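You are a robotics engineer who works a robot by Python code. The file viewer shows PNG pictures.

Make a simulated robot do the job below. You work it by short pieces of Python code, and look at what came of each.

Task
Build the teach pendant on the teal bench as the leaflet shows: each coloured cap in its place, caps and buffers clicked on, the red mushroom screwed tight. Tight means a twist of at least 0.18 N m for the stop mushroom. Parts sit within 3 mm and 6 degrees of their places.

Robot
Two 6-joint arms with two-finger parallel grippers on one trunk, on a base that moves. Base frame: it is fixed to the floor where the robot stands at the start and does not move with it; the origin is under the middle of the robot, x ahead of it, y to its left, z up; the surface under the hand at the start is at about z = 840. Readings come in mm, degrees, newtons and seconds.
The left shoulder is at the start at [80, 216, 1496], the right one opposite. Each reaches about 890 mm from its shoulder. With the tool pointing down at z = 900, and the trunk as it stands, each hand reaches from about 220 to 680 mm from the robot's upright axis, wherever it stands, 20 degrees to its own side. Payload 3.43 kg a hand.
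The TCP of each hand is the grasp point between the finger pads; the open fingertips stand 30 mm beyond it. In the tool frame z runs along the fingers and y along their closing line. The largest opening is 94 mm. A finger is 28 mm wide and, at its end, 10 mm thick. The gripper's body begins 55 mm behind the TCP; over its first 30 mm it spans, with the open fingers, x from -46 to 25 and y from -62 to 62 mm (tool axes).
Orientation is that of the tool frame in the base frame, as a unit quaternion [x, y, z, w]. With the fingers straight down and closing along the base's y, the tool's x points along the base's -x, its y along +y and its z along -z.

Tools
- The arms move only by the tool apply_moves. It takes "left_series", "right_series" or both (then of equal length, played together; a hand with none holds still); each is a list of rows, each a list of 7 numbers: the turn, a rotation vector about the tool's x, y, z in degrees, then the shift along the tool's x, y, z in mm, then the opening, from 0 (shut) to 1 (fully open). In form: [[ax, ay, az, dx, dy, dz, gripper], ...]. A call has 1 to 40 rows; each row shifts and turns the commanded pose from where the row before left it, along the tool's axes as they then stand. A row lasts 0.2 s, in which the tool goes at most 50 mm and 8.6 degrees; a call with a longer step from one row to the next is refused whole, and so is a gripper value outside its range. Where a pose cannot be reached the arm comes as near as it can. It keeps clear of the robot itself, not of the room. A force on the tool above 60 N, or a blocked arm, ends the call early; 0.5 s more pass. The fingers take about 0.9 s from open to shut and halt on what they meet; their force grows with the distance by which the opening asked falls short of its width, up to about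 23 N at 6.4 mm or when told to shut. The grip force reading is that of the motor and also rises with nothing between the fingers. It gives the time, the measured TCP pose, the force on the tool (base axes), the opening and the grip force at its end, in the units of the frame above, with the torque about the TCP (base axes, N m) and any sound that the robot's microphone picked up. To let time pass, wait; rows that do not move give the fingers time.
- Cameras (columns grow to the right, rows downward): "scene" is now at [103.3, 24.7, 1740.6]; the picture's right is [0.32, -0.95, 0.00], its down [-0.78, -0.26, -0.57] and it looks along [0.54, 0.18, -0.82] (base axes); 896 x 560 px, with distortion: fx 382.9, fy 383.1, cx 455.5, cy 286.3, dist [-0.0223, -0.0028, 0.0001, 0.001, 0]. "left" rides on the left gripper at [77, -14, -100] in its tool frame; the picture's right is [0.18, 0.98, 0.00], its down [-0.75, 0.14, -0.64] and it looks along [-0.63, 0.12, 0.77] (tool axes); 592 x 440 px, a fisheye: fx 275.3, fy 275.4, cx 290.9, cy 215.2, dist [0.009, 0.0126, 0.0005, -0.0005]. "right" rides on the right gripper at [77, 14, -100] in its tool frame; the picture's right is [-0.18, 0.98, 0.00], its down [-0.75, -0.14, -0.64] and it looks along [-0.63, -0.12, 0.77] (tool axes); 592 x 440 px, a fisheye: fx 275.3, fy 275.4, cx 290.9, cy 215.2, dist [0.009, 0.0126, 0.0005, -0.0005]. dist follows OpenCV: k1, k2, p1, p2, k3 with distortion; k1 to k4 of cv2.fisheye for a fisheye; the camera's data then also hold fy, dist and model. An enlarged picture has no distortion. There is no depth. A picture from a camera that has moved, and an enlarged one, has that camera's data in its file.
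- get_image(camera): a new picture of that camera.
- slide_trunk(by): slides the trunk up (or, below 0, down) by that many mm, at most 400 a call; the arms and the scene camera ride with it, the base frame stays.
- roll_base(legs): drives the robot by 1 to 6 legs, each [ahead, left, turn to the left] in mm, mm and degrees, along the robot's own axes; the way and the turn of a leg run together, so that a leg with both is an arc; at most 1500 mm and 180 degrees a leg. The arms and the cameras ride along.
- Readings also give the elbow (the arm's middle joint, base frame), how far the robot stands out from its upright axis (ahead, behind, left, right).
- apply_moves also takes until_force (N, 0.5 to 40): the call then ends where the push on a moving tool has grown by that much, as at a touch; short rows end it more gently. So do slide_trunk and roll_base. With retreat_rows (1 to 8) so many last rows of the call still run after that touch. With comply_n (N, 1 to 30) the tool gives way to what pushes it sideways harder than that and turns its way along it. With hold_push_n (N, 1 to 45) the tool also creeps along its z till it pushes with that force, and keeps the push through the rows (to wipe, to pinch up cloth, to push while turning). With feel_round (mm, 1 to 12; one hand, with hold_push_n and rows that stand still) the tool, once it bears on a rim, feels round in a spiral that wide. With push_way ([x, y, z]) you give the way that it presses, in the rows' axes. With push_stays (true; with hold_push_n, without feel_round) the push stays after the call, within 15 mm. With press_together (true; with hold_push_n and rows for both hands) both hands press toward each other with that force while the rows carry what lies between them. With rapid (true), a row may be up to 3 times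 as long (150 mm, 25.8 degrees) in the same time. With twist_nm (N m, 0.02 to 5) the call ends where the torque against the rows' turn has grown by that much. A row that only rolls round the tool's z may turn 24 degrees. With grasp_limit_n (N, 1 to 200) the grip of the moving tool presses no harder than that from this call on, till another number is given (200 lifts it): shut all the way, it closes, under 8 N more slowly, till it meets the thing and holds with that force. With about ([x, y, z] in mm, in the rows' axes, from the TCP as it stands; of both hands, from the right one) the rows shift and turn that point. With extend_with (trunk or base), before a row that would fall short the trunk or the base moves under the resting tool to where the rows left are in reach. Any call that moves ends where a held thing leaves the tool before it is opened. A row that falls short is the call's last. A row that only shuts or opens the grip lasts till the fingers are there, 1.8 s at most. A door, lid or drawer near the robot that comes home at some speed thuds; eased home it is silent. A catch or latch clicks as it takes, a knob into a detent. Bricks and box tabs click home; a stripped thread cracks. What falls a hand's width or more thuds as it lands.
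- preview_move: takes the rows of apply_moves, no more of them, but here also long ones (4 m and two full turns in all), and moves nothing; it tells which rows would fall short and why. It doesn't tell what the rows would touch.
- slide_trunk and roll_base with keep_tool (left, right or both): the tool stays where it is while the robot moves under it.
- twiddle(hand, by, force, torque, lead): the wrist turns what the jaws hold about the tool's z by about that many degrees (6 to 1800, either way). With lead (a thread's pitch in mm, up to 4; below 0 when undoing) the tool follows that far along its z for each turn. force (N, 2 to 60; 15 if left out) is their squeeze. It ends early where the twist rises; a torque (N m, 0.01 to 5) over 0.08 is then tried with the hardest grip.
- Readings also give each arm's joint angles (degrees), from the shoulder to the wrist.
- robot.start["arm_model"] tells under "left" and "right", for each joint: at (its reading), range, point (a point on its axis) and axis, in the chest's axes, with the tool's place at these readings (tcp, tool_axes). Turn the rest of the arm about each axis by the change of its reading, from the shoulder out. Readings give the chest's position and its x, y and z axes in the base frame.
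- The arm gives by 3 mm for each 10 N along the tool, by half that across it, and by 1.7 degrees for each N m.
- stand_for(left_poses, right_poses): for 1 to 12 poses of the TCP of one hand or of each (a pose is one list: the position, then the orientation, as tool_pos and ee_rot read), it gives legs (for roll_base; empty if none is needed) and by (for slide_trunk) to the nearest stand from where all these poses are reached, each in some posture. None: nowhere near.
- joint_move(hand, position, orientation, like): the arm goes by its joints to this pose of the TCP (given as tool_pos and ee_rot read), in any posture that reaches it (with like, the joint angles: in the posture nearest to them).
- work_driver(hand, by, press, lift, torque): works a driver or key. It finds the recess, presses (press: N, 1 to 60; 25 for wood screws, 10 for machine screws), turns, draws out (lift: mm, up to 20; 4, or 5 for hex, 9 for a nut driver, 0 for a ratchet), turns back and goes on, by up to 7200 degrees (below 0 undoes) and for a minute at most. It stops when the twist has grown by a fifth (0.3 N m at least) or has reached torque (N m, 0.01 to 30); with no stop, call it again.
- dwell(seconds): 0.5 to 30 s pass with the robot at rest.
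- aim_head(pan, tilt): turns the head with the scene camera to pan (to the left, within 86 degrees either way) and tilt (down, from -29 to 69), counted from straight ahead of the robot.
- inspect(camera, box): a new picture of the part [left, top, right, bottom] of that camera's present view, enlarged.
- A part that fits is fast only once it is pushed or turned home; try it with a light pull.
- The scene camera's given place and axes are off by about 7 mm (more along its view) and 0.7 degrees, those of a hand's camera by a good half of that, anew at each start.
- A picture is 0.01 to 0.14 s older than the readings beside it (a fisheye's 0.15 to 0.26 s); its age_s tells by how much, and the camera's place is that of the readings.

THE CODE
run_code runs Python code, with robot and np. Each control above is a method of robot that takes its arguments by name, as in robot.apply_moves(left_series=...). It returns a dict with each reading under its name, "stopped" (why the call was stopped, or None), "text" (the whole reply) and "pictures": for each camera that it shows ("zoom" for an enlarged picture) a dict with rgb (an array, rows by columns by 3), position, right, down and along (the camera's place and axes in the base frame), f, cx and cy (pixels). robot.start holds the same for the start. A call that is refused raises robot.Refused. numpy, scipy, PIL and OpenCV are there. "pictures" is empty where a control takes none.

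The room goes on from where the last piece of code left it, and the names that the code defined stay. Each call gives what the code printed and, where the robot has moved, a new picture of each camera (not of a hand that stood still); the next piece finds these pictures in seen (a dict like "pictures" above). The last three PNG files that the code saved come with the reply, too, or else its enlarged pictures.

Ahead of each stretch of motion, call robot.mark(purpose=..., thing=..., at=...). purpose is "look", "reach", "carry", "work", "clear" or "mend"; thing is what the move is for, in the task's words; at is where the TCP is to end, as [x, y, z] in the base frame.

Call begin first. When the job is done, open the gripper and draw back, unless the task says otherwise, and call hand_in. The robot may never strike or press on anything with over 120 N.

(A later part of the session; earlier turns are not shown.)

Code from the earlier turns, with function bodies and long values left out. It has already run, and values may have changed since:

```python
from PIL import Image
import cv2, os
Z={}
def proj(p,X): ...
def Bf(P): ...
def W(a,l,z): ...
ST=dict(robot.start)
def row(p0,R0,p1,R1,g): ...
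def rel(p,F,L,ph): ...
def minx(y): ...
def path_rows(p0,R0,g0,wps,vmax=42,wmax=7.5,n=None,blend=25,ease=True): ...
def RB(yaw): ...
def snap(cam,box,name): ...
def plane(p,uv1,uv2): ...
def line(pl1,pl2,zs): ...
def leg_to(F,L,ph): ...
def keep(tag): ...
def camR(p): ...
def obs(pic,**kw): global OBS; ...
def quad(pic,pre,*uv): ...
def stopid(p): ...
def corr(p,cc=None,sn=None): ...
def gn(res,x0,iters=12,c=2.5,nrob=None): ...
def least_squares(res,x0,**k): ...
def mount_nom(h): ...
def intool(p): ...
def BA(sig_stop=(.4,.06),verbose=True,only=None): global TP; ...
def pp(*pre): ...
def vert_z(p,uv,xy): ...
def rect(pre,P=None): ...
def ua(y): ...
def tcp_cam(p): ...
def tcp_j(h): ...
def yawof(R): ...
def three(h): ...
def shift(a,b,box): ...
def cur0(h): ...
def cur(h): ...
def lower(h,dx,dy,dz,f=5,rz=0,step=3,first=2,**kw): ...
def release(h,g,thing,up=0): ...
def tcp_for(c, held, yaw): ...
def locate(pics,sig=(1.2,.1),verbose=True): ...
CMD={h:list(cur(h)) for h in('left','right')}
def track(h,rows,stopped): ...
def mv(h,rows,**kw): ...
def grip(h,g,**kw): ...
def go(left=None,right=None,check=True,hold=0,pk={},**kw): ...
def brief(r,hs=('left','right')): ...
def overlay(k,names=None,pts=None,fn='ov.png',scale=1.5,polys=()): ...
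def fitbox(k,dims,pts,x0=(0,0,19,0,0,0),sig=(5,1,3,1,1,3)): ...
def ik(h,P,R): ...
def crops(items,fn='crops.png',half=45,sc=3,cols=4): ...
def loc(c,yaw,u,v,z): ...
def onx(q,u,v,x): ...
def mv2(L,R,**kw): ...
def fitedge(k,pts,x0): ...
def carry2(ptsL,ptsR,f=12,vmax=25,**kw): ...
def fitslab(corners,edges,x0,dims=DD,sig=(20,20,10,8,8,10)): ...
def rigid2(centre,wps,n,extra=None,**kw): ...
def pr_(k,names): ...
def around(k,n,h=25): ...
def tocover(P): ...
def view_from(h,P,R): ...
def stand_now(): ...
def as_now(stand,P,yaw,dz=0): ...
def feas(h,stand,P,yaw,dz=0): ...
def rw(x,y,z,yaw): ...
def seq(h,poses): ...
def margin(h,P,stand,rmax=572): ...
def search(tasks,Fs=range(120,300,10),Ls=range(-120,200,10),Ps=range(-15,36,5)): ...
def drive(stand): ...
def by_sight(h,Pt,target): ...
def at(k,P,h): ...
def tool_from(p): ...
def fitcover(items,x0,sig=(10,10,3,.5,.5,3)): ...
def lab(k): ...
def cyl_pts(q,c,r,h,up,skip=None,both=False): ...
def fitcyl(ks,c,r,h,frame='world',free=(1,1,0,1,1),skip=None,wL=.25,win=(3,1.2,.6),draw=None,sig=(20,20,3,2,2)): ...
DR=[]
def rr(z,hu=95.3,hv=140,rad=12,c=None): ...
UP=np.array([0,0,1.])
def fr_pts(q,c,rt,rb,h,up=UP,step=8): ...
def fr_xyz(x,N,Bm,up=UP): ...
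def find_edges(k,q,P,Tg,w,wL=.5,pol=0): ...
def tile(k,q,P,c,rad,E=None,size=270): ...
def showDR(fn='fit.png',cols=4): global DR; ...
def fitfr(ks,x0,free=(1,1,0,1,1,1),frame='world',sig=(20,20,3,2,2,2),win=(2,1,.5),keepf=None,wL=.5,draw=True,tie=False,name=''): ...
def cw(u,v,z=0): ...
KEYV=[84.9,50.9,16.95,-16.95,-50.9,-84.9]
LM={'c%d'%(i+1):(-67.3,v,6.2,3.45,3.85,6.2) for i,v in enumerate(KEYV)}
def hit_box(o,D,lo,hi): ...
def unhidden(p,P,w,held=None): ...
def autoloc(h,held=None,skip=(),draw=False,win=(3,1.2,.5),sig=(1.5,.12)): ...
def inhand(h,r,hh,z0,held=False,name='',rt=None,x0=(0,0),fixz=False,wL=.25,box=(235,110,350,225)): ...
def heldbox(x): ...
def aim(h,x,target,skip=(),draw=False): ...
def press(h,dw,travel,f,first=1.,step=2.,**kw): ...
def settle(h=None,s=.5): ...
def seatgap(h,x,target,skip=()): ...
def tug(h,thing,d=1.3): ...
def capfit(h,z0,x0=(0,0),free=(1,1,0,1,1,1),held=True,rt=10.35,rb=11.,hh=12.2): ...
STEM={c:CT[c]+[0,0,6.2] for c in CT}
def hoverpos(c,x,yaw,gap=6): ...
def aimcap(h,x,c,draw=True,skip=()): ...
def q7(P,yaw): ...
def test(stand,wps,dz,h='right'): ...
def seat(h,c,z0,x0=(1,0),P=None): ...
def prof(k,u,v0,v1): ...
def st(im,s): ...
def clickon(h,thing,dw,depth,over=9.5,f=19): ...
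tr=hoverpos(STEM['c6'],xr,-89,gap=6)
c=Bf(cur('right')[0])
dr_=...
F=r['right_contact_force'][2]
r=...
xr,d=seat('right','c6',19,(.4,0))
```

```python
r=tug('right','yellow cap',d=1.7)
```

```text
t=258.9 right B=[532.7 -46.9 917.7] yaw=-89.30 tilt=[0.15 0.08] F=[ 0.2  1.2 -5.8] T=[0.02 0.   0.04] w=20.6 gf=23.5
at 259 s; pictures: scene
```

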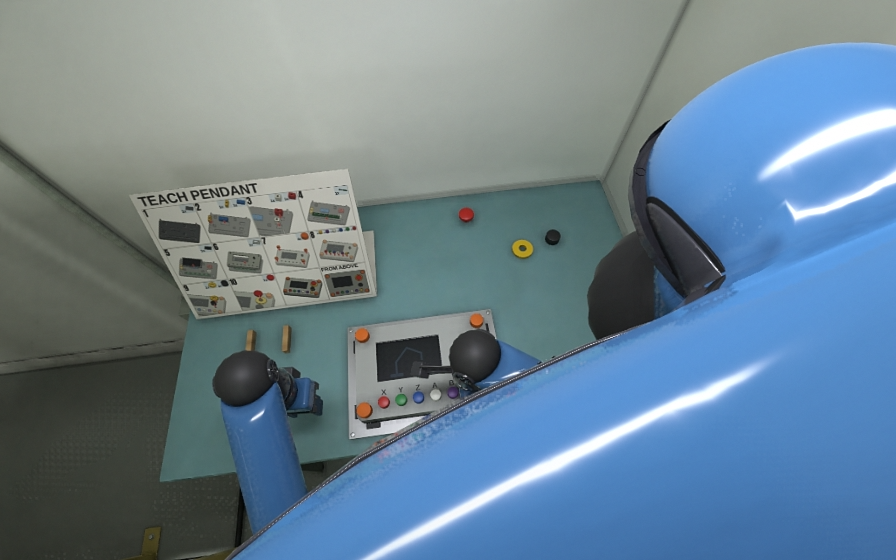

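```python
release('right',.38,'yellow cap',up=30)
CMD['right'][0]=cur('right')[0]+[0,0,.5]
LM.pop('c6');LM['k6']=(-67.3,KEYV[5],12.4,10.35,11.,12.2)
c=Bf(cur('right')[0])
robot.mark(purpose='reach',thing='yellow ring',at=W(873.2,-228.6,875).tolist())
r=go(right=[(W(c[0],c[1],953),RB(-89),.38),(W(720,-135,950),RB(-68),.6),(W(865,-224,925),RB(-52),.7),(W(873.2,-228.6,898),RB(-52),.7),(W(873.2,-228.6,876),RB(-52),.7)],pk=dict(vmax=38,blend=15),hold=2)
if r:
    snap('right',(225,100,365,240),'in_ring');Image.fromarray((255*(Z['in_ring']['rgb']/255.)**.7).astype(np.uint8)).save('ring.png')
```

```text
t=260.1 right B=[533.  -46.5 917.4] yaw=-89.30 tilt=[0.19 0.13] F=[-0.1 -0.1  0. ] T=[0.01 0.03 0.03] w=35.7 gf=0.0 
t=263.9 right B=[ 871.7 -228.2  878.6] yaw=-52.20 tilt=[-0.01  0.11] F=[-0.4  1.1 -0.1] T=[ 0.02 -0.02  0.01] w=65.3 gf=0.2 
 miss {'right': (array([-1.5,  0.4,  2.6]), array([-0.06,  0.1 ,  0.2 ]))}
at 264 s; pictures: scene, right, ring.png
```

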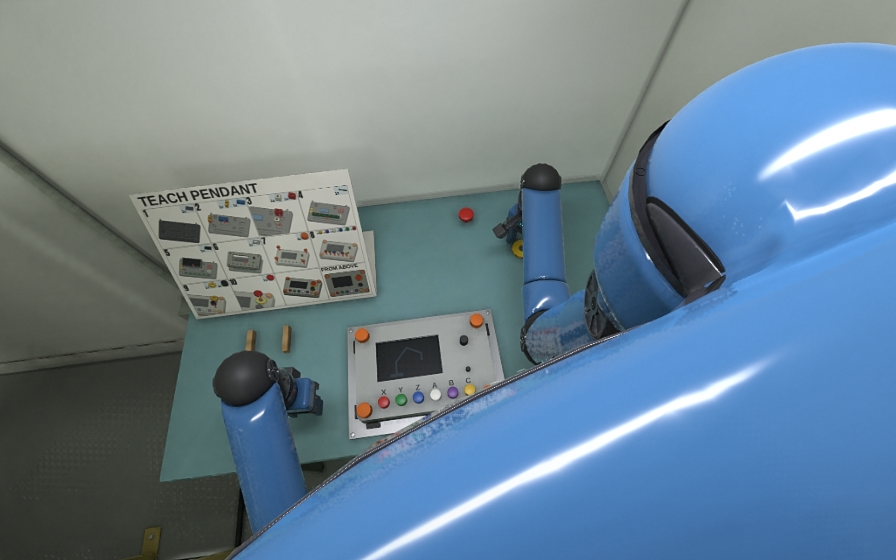

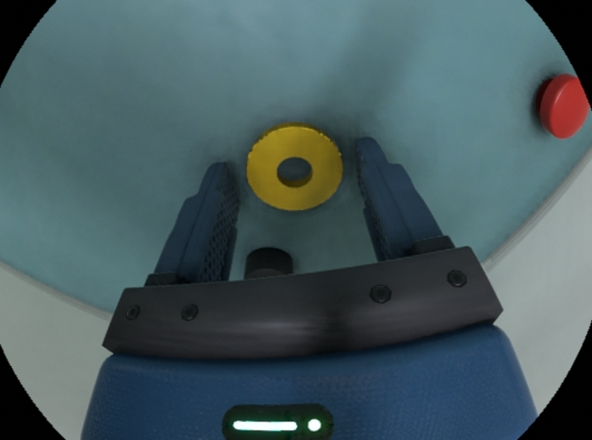

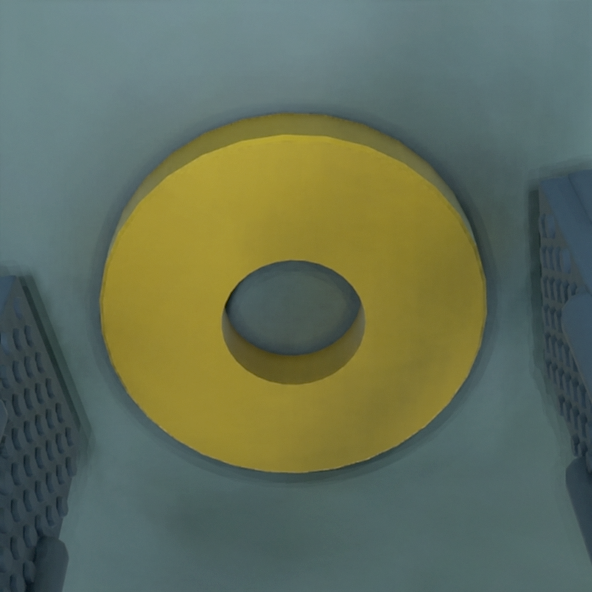

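```python
DR.clear()
xg=fitfr(['in_ring'],[0,0,29,25,25,7],free=(1,1,0,1,1,1),frame='tool',win=(5,2,1,.5),wL=.25,name='ring');showDR()
```

```text
ring tool [-1.01  0.34 29.  ] rt,rb,h [25.91 24.2   4.49] n 72 med 0.34 bad 1
at 264 s; pictures: fit.png
```

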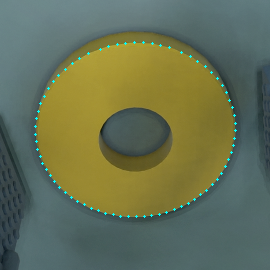

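```python
def ringfit(k,x0,free,held=False,win=(1.5,.8,.4),frame='tool',draw=True):
    # x: cx,cy,ztop,R,r,h,Rb
    q=intool(Z[k]) if frame=='tool' else corr(Z[k]);up=-UP if frame=='tool' else UP
    x=np.array(x0,float);x0=x.copy();fi=np.nonzero(free)[0]
    a=np.radians(np.arange(0,360,5));N=np.c_[np.cos(a),np.sin(a),0*a];v=q['position']-x[:3];v[2]=0;v/=np.linalg.norm(v);c=N@v
    side=np.abs(N[:,1])<.6 if held else c>-2
    sets=[(3,0,side),(4,0,c>-2),(4,1,c<-.6),(6,1,(c>.6)&side)]
    def pts(z,i,b,m): return z[:3]+z[i]*N[m]-b*z[5]*up
    for w in win:
        M=[]
        for i,b,m in sets:
            ok,E,nr,pm=find_edges(k,q,pts(x,i,b,m),np.cross(up,N[m]),w,.6);mm=m.copy();mm[np.nonzero(m)[0][~ok]]=False;M.append((i,b,mm,E[ok],nr[ok],pm))
        def full(y): z=x.copy();z[fi]=y;return z
        def res(y): z=full(y);return np.r_[np.concatenate([np.sum((proj(q,pts(z,i,b,m))-E)*nr,1)/max(.1*pm,.5) for i,b,m,E,nr,pm in M]),(y-x0[fi])/5]
        s=gn(res,x[fi],iters=8,c=1.5,nrob=sum(len(m[3]) for m in M));x=full(s.x)
    e=np.abs(s.fun[:-len(fi)]);print('ring',(x if frame=='tool' else np.r_[Bf(x[:3]),x[3:]]).round(2),'n',len(e),'med',np.median(e).round(2))
    if draw:
        im=(255*(Z[k]['rgb']/255.)**.7).astype(np.uint8).copy()
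        for i,b,m,*_ in M:
            for u in proj(q,pts(x,i,b,m)): cv2.circle(im,tuple(map(int,u.round())),1,(255,0,0),-1)
        Image.fromarray(im).save('ring.png')
    return x
xg=ringfit('in_ring',[-1,.34,29,25.8,9.7,7,25.8],(1,1,0,1,1,1,1))
```

```text
ring [-1.16  0.31 29.   25.93  9.66  7.14 25.94] n 185 med 0.73
at 264 s; pictures: ring.png
```

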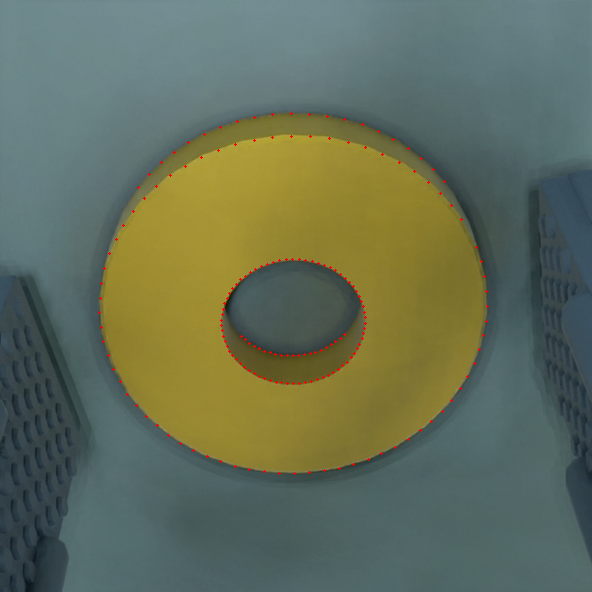

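```python
robot.mark(purpose='reach',thing='yellow ring',at=(cur('right')[0]+[0,0,-5]).tolist())
r=mv('right',[[0,0,0,-1.3,.3,3,.7],[0,0,0,0,0,2,.7],[0,0,0,0,0,0,0]])
snap('right',(225,100,365,240),'in_ring')
xg=ringfit('in_ring',[0,0,24.4,26,9.69,7.1,26],(1,1,1,0,0,0,0),held=True,win=(2,1,.4),draw=False)
MS=cw(35.8,-87.9,0);KS=cw(-24,-87.9,0)
x6=np.r_[xg[:3],26,26,7.1];tr=hoverpos(MS+[0,0,16.6],x6,-52,gap=5);c=Bf(cur('right')[0]);print(tr)
robot.mark(purpose='carry',thing='yellow ring',at=W(*tr).tolist())
r=go(right=[(W(c[0],c[1],915),RB(-52),0),(W(790,-165,952),RB(-52),0),(W(tr[0],tr[1],953),RB(-52),0),(W(*tr),RB(-52),0)],pk=dict(vmax=35,blend=20),hold=2)
```

```text
t=265.7 right B=[ 874.  -228.2  872.2] yaw=-52.20 tilt=[-0.05  0.15] F=[ 0.  -0.2  0.6] T=[ 0.    0.04 -0.02] w=50.7 gf=22.8 
ring [-0.33 -0.08 23.24 26.    9.69  7.1  26.  ] n 138 med 0.75
[634.27 -46.43 937.64]
t=268.8 right B=[634.1 -46.8 938.6] yaw=-51.68 tilt=[ 0.03 -0.12] F=[-0.7 -0.1  0.4] T=[ 0.03 -0.01  0.  ] w=50.7 gf=23.0 
 miss {'right': (array([-0.2, -0.3,  1. ]), array([ 0.04, -0.11, -0.32]))}
at 269 s; pictures: scene, right, 1437_zoom.png
```

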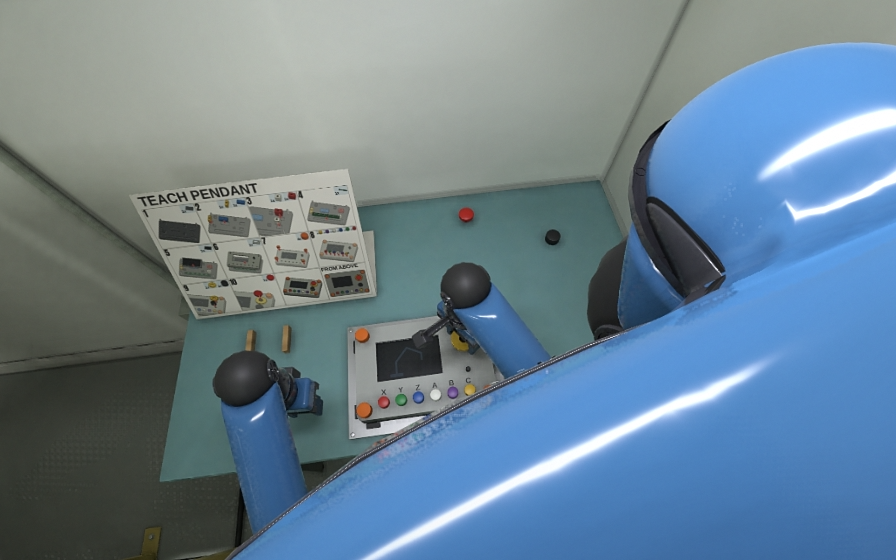

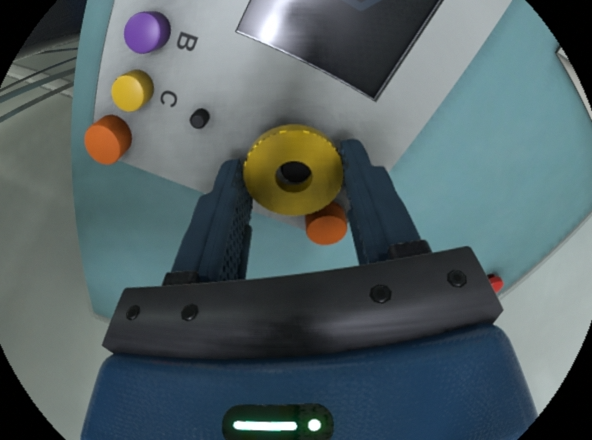

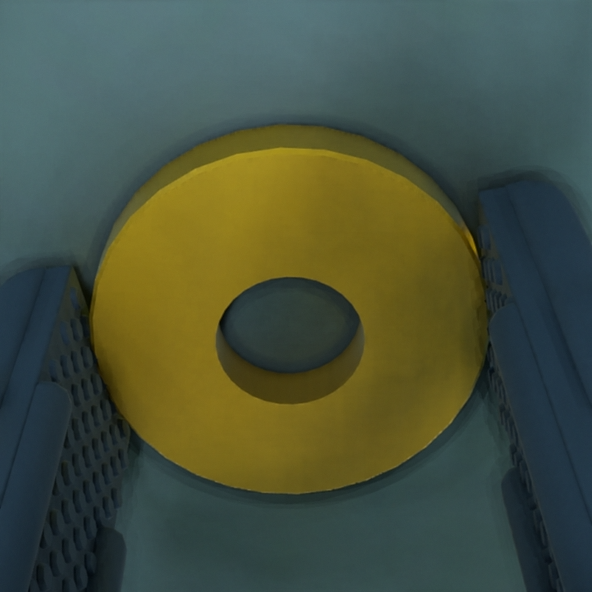

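```python
snap('right',(225,100,365,240),'in_ring')
xg=ringfit('in_ring',xg,(1,1,1,0,0,0,0),held=True,win=(1.5,.8,.4))
x6=np.r_[xg[:3],26,26,7.1]
Pt,Rt,ks=autoloc('right',held=heldbox(x6),draw=False,skip=('mstem',))
for R_ in (26,25.7):
    cam=intool(Z['in_ring'])['position'];s=R_/26;c=cam+(xg[:3]-cam)*s
    print(R_,c.round(2),'bottom rel stem top',Bf(Pt+Rt@(c+[0,0,7.1])-MS-[0,0,16.6]).round(2))
snap('scene',(425,315,505,365),'ringS');snap('left',(0,190,75,265),'ringL')
A=Z['ringS']['rgb'].copy();B=(255*(Z['ringL']['rgb']/255.)**.7).astype(np.uint8).copy()
Image.fromarray(A).save('a.png');Image.fromarray(B).save('b.png')
```

```text
ring [-0.28 -0.08 23.19 26.    9.69  7.1  26.  ] n 138 med 0.81
loc right [632.36 -45.1  937.3 ] yaw -51.73 tilt [0.05 0.05] d [-0.21 -2.72 -0.49  0.09 -0.01  0.05] {'bfr': (10, 0.13), 'bnr': (38, 0.31), 'k5': (42, 0.05), 'k6': (44, 0.07), 'kstem': (118, 0.07), 'of': (39, 0.04), 'on': (16, 0.09), 'or': (21, 0.05), 'wf': (18, 0.18), 'wr': (18, 0.13)}
26 [-0.28 -0.08 23.19] bottom rel stem top [-1.91  1.41  4.71]
25.7 [ 0.58  0.06 21.81] bottom rel stem top [-2.34  2.17  6.09]
at 269 s; pictures: ring.png, a.png, b.png
```

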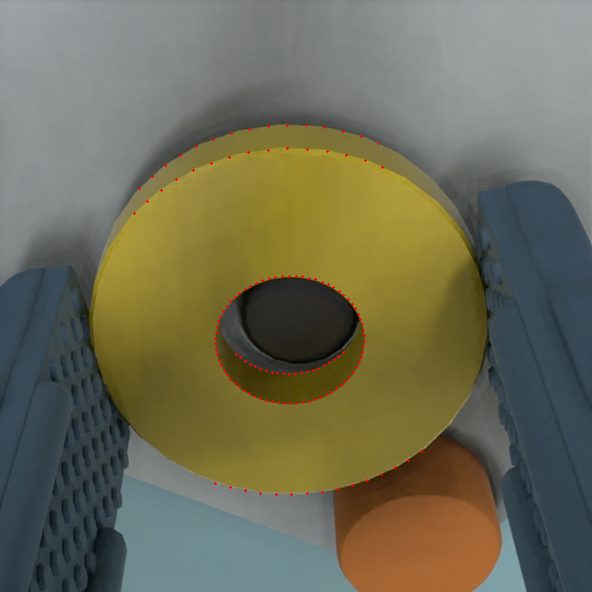

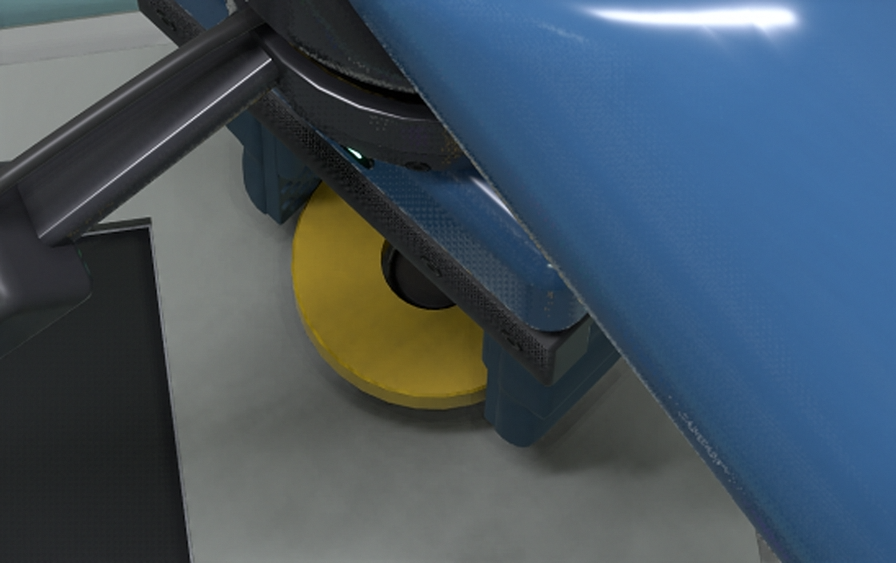

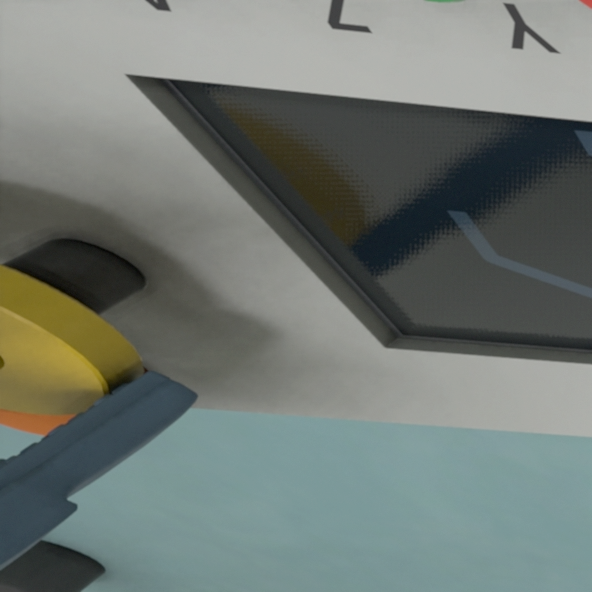

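```python
robot.mark(purpose='carry',thing='yellow ring',at=(cur('right')[0]+W(1.95,-1.5,-21.3)).tolist())
r=press('right',[1.95,-1.5,0],25,4,first=1.5,step=2.4)
snap('right',(225,100,365,240),'in_ring')
xg=ringfit('in_ring',xg,(1,1,1,0,0,0,0),held=True,win=(1.5,.8,.4))
x6=np.r_[xg[:3],26,26,7.1]
Pt,Rt,ks=autoloc('right',held=heldbox(x6),draw=False,skip=('mstem',))
print('bottom rel seat',Bf(Pt+Rt@(xg[:3]+[0,0,7.1])-MS).round(2))
```

```text
t=271.4 right B=[635.  -48.4 918.2] yaw=-51.68 tilt=[ 0.04 -0.12] F=[ 0.8 -0.7  0.4] T=[ 0.    0.04 -0.01] w=50.7 gf=22.9 stopped in row 11 (right hand): the force on the tool changed by as much as was asked; the commanded pose now lies on the row's line, as far along as the tool got
ring [-0.48 -0.06 23.56 26.    9.69  7.1  26.  ] n 110 med 1.06
loc right [633.88 -46.35 917.3 ] yaw -51.70 tilt [ 0.09 -0.04] d [-1.67 -2.16 -0.37  0.15 -0.01 -0.  ] {'bfr': (11, 0.39), 'bnr': (33, 0.26), 'k5': (40, 0.08), 'k6': (43, 0.07), 'kstem': (133, 0.08), 'of': (37, 0.06), 'on': (15, 0.1), 'or': (27, 0.03), 'wf': (15, 0.21), 'wr': (21, 0.1)}
bottom rel seat [-0.24 -0.03  0.93]
at 271 s; pictures: scene, right, ring.png
```

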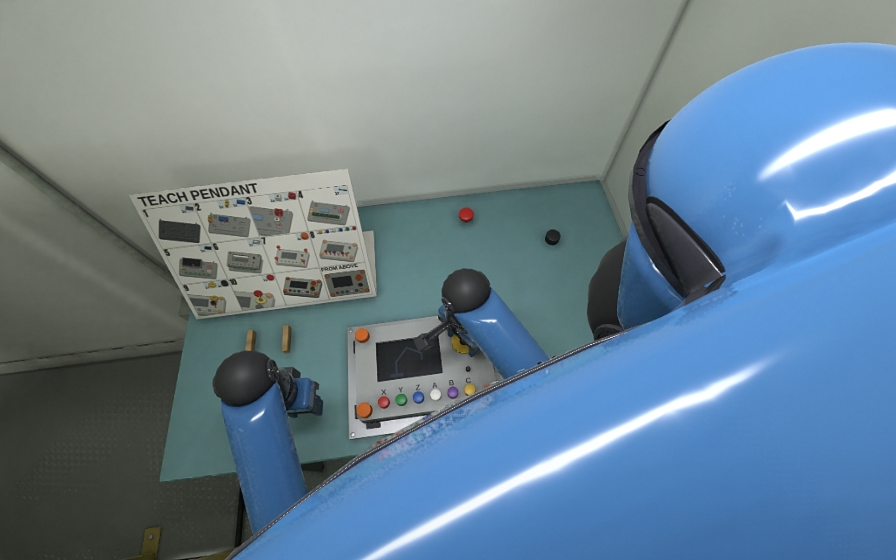

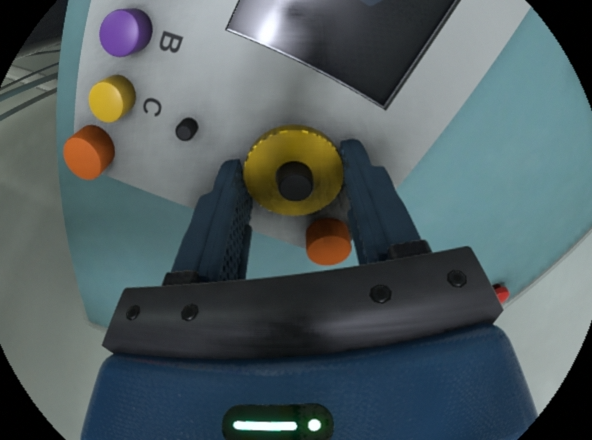

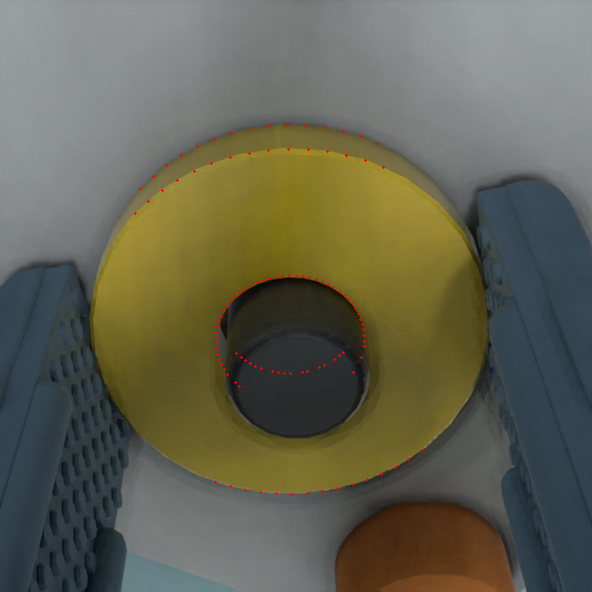

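```python
release('right',.64,'yellow ring',up=30)
LM.pop('mstem');LM['ring']=(35.8,-87.9,7.1,26,26,7.1)
c=Bf(cur('right')[0])
robot.mark(purpose='reach',thing='black knob',at=W(894,-310.3,880).tolist())
r=go(right=[(W(c[0],c[1],952),RB(-52),.64),(W(760,-165,950),RB(-35),.58),(W(885,-302,930),RB(-15),.54),(W(894,-310.3,905),RB(-15),.54),(W(894,-310.3,880),RB(-15),.54)],pk=dict(vmax=38,blend=15),hold=2)
if r:
    DR.clear();snap('right',(225,100,365,240),'in_k')
    z0=cur('right')[0][2]-860.7
    xk=fitfr(['in_k'],[0,0,z0,17.4,18,19.5],free=(1,1,0,1,1,1),frame='tool',win=(4,2,1,.5),wL=.5,name='knob');showDR()
```

```text
t=272.4 right B=[635.  -48.5 918.1] yaw=-51.68 tilt=[ 0.04 -0.12] F=[-0.1  0.4  0.5] T=[-0.03 -0.01  0.  ] w=60.3 gf=0.1 
t=275.6 right B=[ 895.1 -309.1  880.6] yaw=-15.17 tilt=[ 0.1  -0.02] F=[-0.  -0.9  0.9] T=[0.   0.   0.03] w=51.6 gf=0.0 
 miss {'right': (array([1.1, 1.2, 0.6]), array([-0.  , -0.1 ,  0.17]))}
knob tool [-0.78 -0.33 19.9 ] rt,rb,h [17.32 17.99 19.09] n 72 med 0.38 bad 2
at 276 s; pictures: scene, right, fit.png
```

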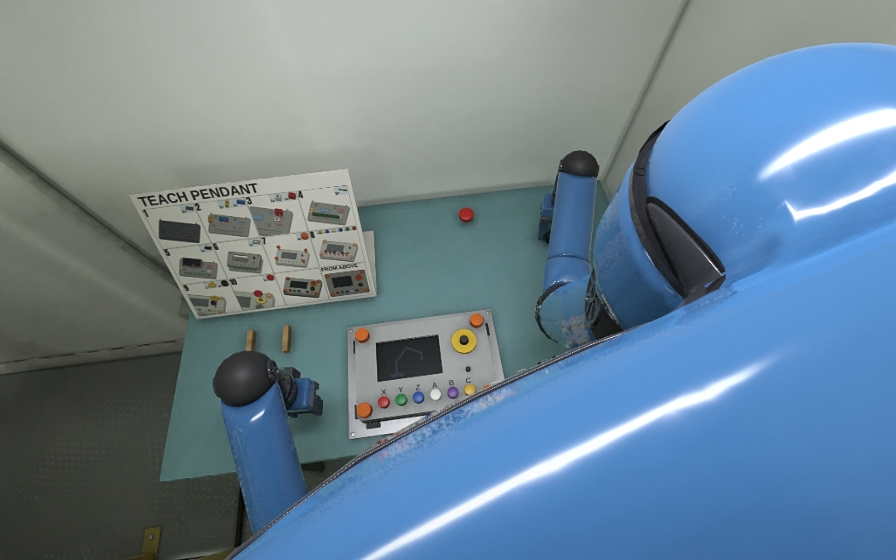

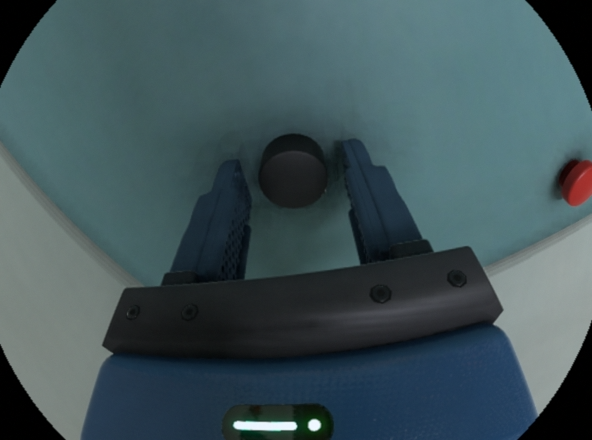

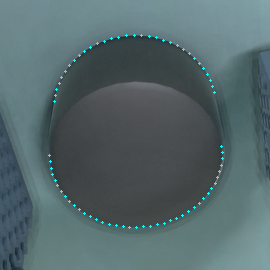

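```python
snap('right',(535,153,592,210),'mushK');Image.fromarray((255*(Z['mushK']['rgb']/255.)**.6).astype(np.uint8)).save('mu.png')
def partfit(h,x,free=(1,1,1,0,0,0),win=(2,1,.5),held=True,wL=.5,name=''):
    k='in_'+h;snap(h,(225,100,365,240),k);Z[k].pop('lab',None)
    keepf=(lambda q,P,N,Bm:np.abs(N[:,1])<.6) if held else None
    return fitfr([k],x,free=free,frame='tool',win=win,keepf=keepf,wL=wL,name=name)
r=grip('right',0)
DR.clear();xk=partfit('right',[-.8,0,19.9,17.32,18,19.1])
tr=hoverpos(KS+[0,0,7.9],xk,-15,gap=5.5);c=Bf(cur('right')[0]);print(tr)
robot.mark(purpose='carry',thing='black knob',at=W(*tr).tolist())
r=go(right=[(W(c[0],c[1],920),RB(-15),0),(W(790,-195,954),RB(-15),0),(W(tr[0],tr[1],955),RB(-15),0),(W(*tr),RB(-15),0)],pk=dict(vmax=35,blend=20),hold=2)
if r:
    xk=partfit('right',xk);showDR()
    Pt,Rt,ks=autoloc('right',held=heldbox(xk),draw=True)
    dk=Bf(Pt+Rt@np.r_[xk[:2],xk[2]+xk[5]]-KS);print('bottom rel seat',dk.round(2))
```

```text
t=276.6 right B=[ 893.9 -309.3  880.8] yaw=-15.17 tilt=[ 0.05 -0.01] F=[-0.5  0.9  0.9] T=[-0.02 -0.    0.  ] w=34.8 gf=23.3 
 tool [-0.24 -0.01 19.82] rt,rb,h [17.32 18.   19.1 ] n 30 med 0.27 bad 0
[574.39 -47.18 938.02]
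t=280.3 right B=[573.7 -48.3 937.8] yaw=-15.23 tilt=[ 0.09 -0.05] F=[-1.2 -0.2  0.6] T=[ 0.03 -0.01 -0.02] w=34.8 gf=23.3 
 miss {'right': (array([-0.7, -1.1, -0.2]), array([ 0.02, -0.1 ,  0.23]))}
 tool [ 3.65  0.75 14.86] rt,rb,h [17.32 18.   19.1 ] n 23 med 0.64 bad 4
loc right [573.14 -46.94 936.66] yaw -15.44 tilt [ 0.08 -0.12] d [ 1.34 -2.02  0.27 -0.09 -0.27  0.22] {'bfl': (10, 0.31), 'bnr': (27, 0.36), 'k2': (20, 0.03), 'k3': (35, 0.06), 'k4': (52, 0.09), 'k5': (39, 0.1), 'k6': (41, 0.08), 'of': (12, 0.12), 'on': (18, 0.03), 'or': (16, 0.04), 'ring': (4, 0.26), 'wf': (43, 0.02), 'wl': (10, 0.23), 'wn': (33, 0.34), 'wr': (30, 0.25)}
bottom rel seat [-4.75  1.93 16.99]
at 280 s; pictures: scene, right, mu.png, fit.png, loc.png
```

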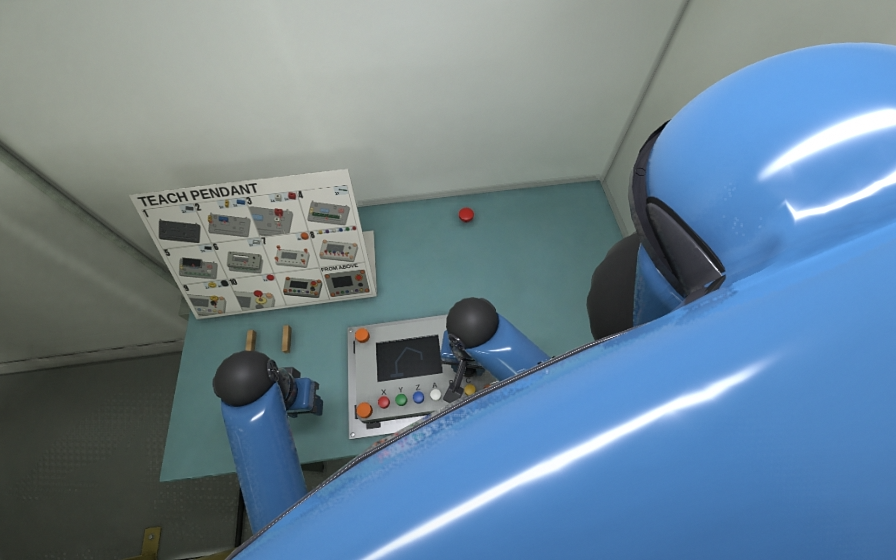

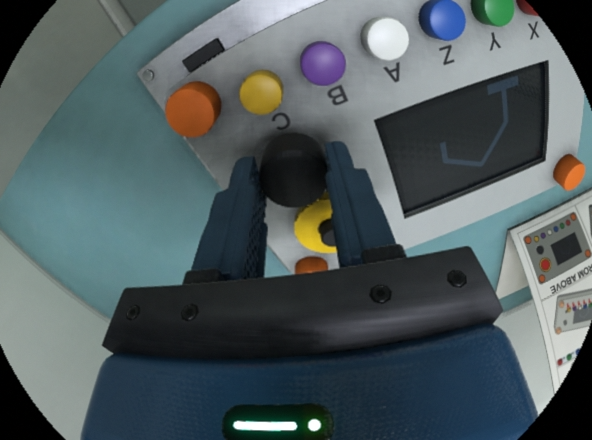

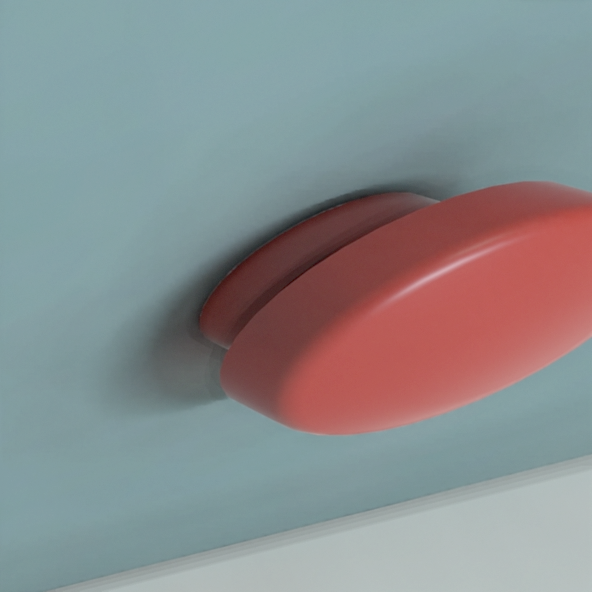

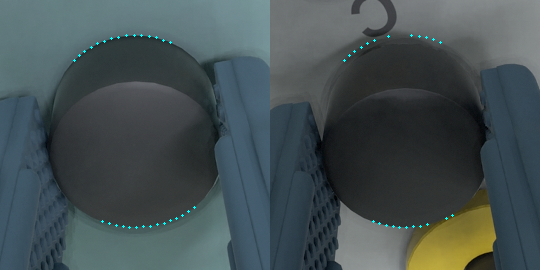

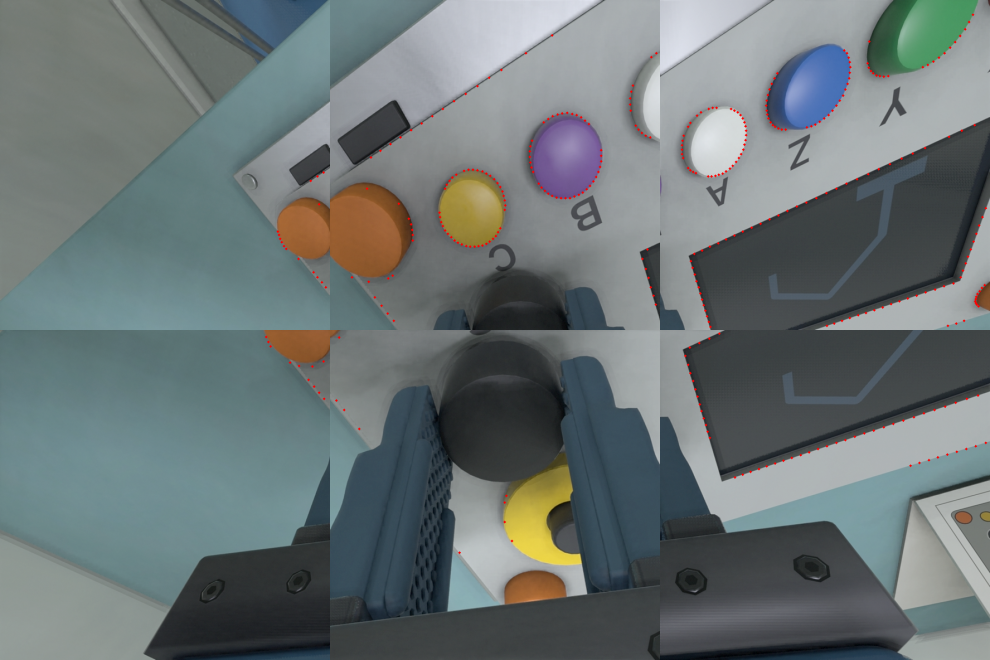

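```python
DR.clear();xk=partfit('right',[-.24,-.01,19.82,17.32,18,19.1],free=(1,1,0,0,0,0),win=(.6,.4),wL=1);showDR()
im=(255*(Z['in_right']['rgb']/255.)**.5).astype(np.uint8).copy();q=intool(Z['in_right'])
a=np.radians(np.arange(0,360,10))
for z,r_ in((xk[2],xk[3]),(xk[2]+xk[5],xk[4])):
    for u in proj(q,np.c_[xk[0]+r_*np.cos(a),xk[1]+r_*np.sin(a),0*a+z]): cv2.circle(im,tuple(map(int,u.round())),1,(255,0,0),-1)
Image.fromarray(im).save('k.png')
for sk in (('ring',),('ring','wn','wr','wl','or','bnr')):
    Pt,Rt,ks=autoloc('right',held=heldbox(xk),skip=sk)
    dk=Bf(Pt+Rt@np.r_[xk[:2],xk[2]+xk[5]]-KS);print('bottom rel seat',dk.round(2))
```

```text
tool [-0.26  0.03 19.82] rt,rb,h [17.32 18.   19.1 ] n 28 med 0.33 bad 2
loc right [573.13 -46.96 936.69] yaw -15.45 tilt [ 0.07 -0.13] d [ 1.36 -1.99  0.24 -0.08 -0.29  0.22] {'bfl': (10, 0.26), 'bnr': (30, 0.36), 'k2': (20, 0.03), 'k3': (35, 0.06), 'k4': (54, 0.09), 'k5': (39, 0.09), 'k6': (41, 0.07), 'of': (12, 0.12), 'on': (16, 0.03), 'or': (16, 0.06), 'wf': (43, 0.02), 'wl': (10, 0.22), 'wn': (33, 0.33), 'wr': (30, 0.26)}
bottom rel seat [-1.18  0.15 12.07]
loc right [573.15 -47.04 936.47] yaw -15.40 tilt [ 0.08 -0.01] d [ 1.04 -2.    0.46 -0.04 -0.17  0.26] {'bfl': (6, 0.46), 'k2': (20, 0.06), 'k3': (35, 0.06), 'k4': (50, 0.06), 'k5': (40, 0.11), 'k6': (45, 0.08), 'of': (12, 0.09), 'on': (25, 0.06), 'wf': (43, 0.01)}
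bottom rel seat [-1.15  0.15 11.85]
at 280 s; pictures: fit.png, k.png
```

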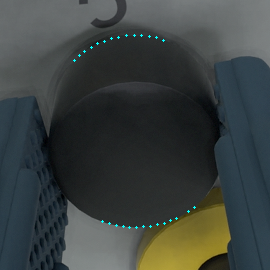

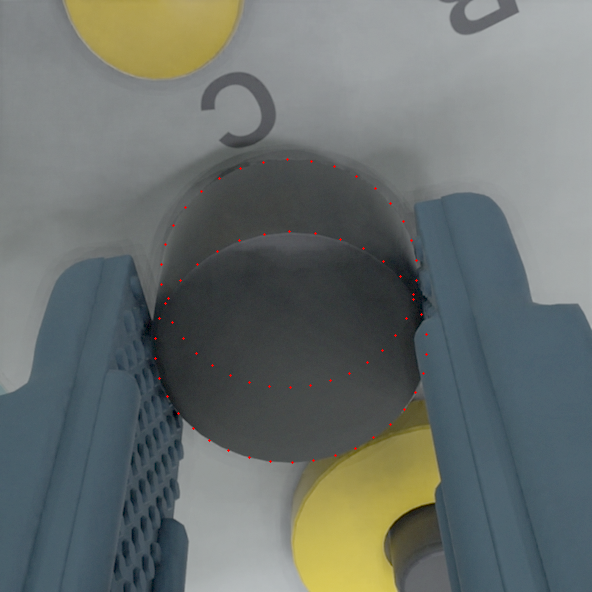

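```python
robot.mark(purpose='work',thing='black knob',at=(cur('right')[0]+W(1.15,-.15,-12)).tolist())
r=press('right',[1.15,-.15,0],21,17,first=1.)
F=r['right_contact_force'][2]
if F>3: r=mv('right',[[0,0,0,0,0,-F/2.3/2,0]]*2+[[0,0,0,0,0,0,0]]*4)
def topfit(h,x,r_,free=(1,1,1),win=(3,1.5,.6),arcs=None,wL=1,k=None):
    """circle of known radius, tool frame"""
    if k is None: k='in_'+h;snap(h,(225,100,365,240),k)
    q=intool(Z[k]);x=np.array(x[:3],float);x0=x.copy();a=np.radians(np.arange(0,360,4));N=np.c_[np.cos(a),np.sin(a),0*a];N=N[np.abs(N[:,1])<.75] if arcs is None else N[arcs(N)]
    for w in win:
        ok,E,nr,pm=find_edges(k,q,x+r_*N,np.cross(-UP,N),w,wL)
        s=gn(lambda y:np.r_[np.sum((proj(q,y+r_*N[ok])-E[ok])*nr[ok],1)/max(.1*pm,.5),(y-x0)/np.where(free,5,.001)],x,iters=8,c=1.5,nrob=int(ok.sum()));x=s.x
    im=(255*(Z[k]['rgb']/255.)**.5).astype(np.uint8).copy()
    for u in proj(q,x+r_*N): cv2.circle(im,tuple(map(int,u.round())),1,(0,255,0),-1)
    Image.fromarray(im).save('k.png');print('top',x.round(2),int(ok.sum()),np.median(np.abs(s.fun[:-3])).round(2));return x
t=topfit('right',[-.26,0,18.5],17.32)
Pt,Rt,ks=autoloc('right',held=heldbox(np.r_[t,xk[3:]]),skip=('ring','wn','wr','wl','or','bnr'))
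print('bottom rel seat',Bf(Pt+Rt@(t+[0,0,19.1])-KS).round(2))
```

```text
t=282.9 right B=[576.  -48.3 926.3] yaw=-15.18 tilt=[ 0.09 -0.05] F=[1.4 0.  1.8] T=[ 0.    0.   -0.01] w=34.8 gf=22.4 heard: snap | stopped in row 11 (right hand): the force on the tool changed by as much as was asked; the commanded pose now lies on the row's line, as far along as the tool got
top [-0.51 -0.06 20.13] 44 0.26
loc right [574.09 -47.09 924.85] yaw -15.32 tilt [0.05 0.05] d [-1.05 -2.65  1.8  -0.   -0.2   0.23] {'k2': (12, 0.11), 'k3': (34, 0.06), 'k4': (53, 0.09), 'k5': (49, 0.12), 'k6': (45, 0.05), 'of': (4, 0.08), 'on': (22, 0.1), 'wf': (36, 0.0)}
bottom rel seat [-0.02 -0.   -0.08]
at 283 s; pictures: scene, right, k.png
```

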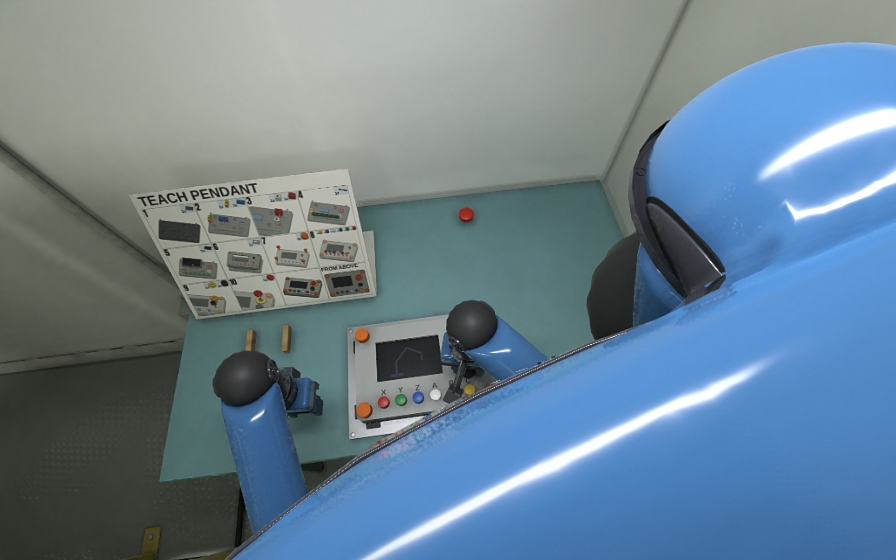

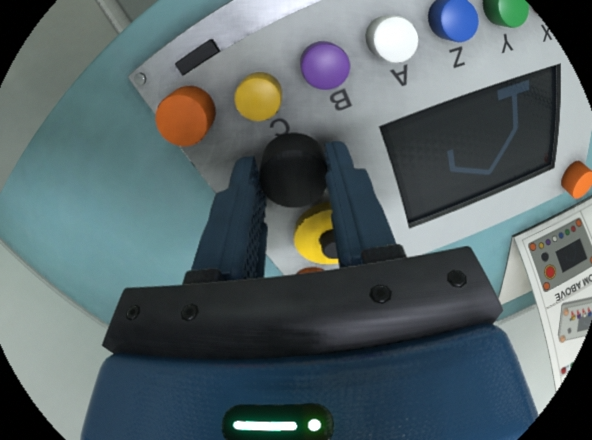

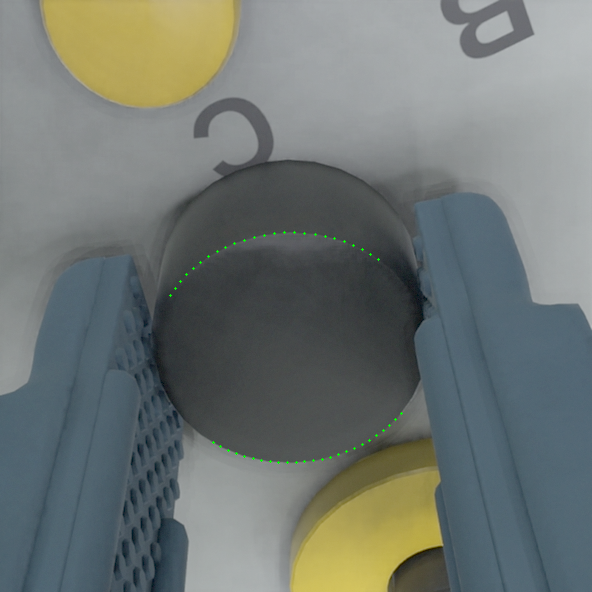

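```python
r=tug('right','black knob',d=1.8)
```

```text
t=284.0 right B=[576.3 -48.2 926.6] yaw=-15.12 tilt=[ 0.02 -0.03] F=[ 0.   0.4 -6. ] T=[ 0.01 -0.04  0.  ] w=34.8 gf=23.2
at 284 s; pictures: scene
```

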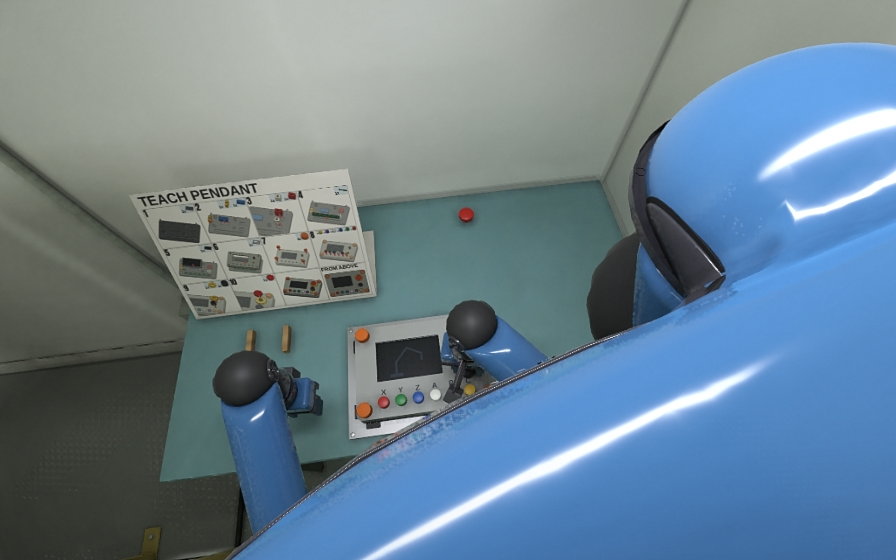

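```python
DR.clear()
for k in ('mushY','mushC'):
    m=fitfr([k],np.r_[W(986.7,-101.7,865),19.5,20,9.5],free=(1,1,0,1,1,1),win=(3,1.5,.5),wL=.15,name=k)
showDR()
for P in((634,-47,945),(986.7,-101.7,885)):
    for yaw in(0,60):
        q,e=ik('right',W(*P),RB(yaw));print(P,yaw,q.round(1),round(e,2))
print(ST['right_joint angles'],[l for l in r['text'].split('\n') if 'allow' in l])
p,R=CMD['right'];rows=[]
for P,yaw in(((576,-48,955),-15),((986.7,-101.7,920),70),((986.7,-101.7,885),70),((986.7,-101.7,920),70),((634,-47,955),100),((634,-47,935),100)):
    rows.append(row(p,R,W(*P),RB(yaw),.5));p,R=W(*P),RB(yaw)
rows+=[[0,0,30,0,0,0,.5]]*12
print(robot.preview_move(right_series=rows)['text'])
```

```text
mushY world [987.68 -97.83 865.  ] rt,rb,h [18.71 19.16  8.38] n 72 med 0.34 bad 0
mushC world [ 986.69 -102.32  865.  ] rt,rb,h [19.24 19.62  8.94] n 72 med 0.52 bad 0
(634, -47, 945) 0 [  -2.8  -22.3    0.   132.2   -0.  -109.9   33.1] 0.0
(634, -47, 945) 60 [  -2.8  -22.3    0.   132.2   -0.  -109.9  -26.9] 0.0
(986.7, -101.7, 885) 0 [ 23.9  30.    0.   59.3  -0.  -89.3   6.4] 0.0
(986.7, -101.7, 885) 60 [ 23.9  30.    0.   59.3  -0.  -89.3 -53.6] 0.0
[-13.7, -31.2, 0.0, 134.1, -0.1, -102.9, 59.1] ["right joints allow a turn about the tool's z of: [110.0, -230.0]"]
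right hand would fall short: row 15, 16, 17, 18 (row 15: joint 6 at its end (1 is at the shoulder); short by 2.0 mm and 30.0 degrees; another posture of the arm reaches the last pose; with extend_with the robot looks for a place from which the rows are in reach)
at 284 s; pictures: scene, fit.png
```

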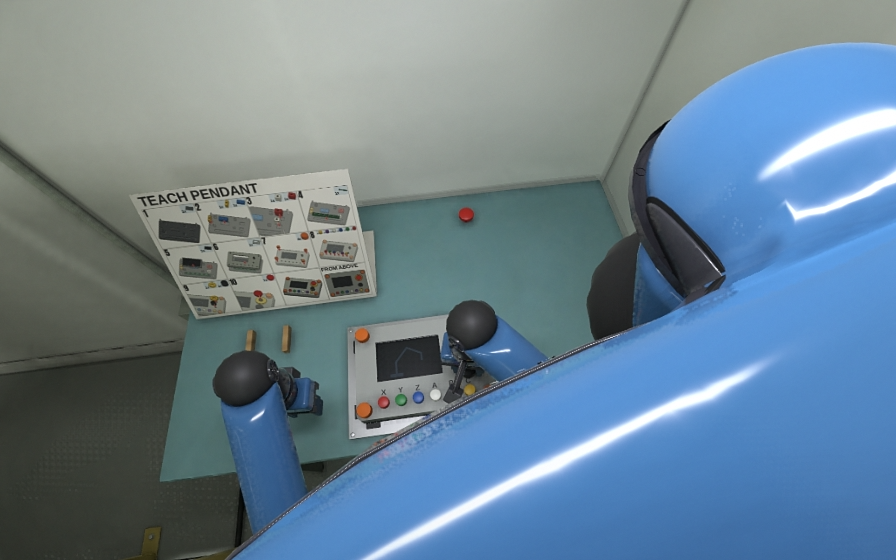

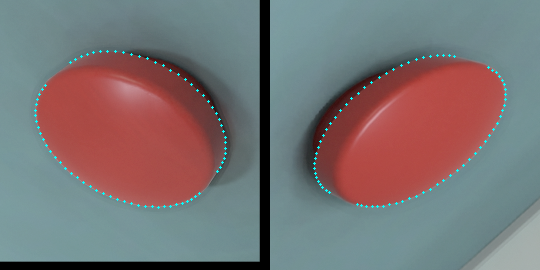

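```python
DR.clear()
m=fitfr(['mushY','mushC','mushK','farC'],np.r_[W(987.5,-101,863),19.4,19.8,8.8],free=(1,1,1,1,1,1),win=(4,2,1,.5),wL=.15,name='mush');showDR()
p,R=CMD['right'];rows=[]
for P,yaw in(((576,-48,955),-15),((987,-101.7,920),90),((987,-101.7,883),90),((987,-101.7,920),90),((634,-47,955),198),((634,-47,935),198)):
    rows.append(row(p,R,W(*P),RB(yaw),.5));p,R=W(*P),RB(yaw)
rows+=[[0,0,30,0,0,0,.5]]*11
print(robot.preview_move(right_series=rows)['text'])
```

```text
mush world [ 989.82 -101.66  861.11] rt,rb,h [19.21 19.9   9.11] n 211 med 0.63 bad 7
every row is in reach
at 284 s; pictures: scene, fit.png
```

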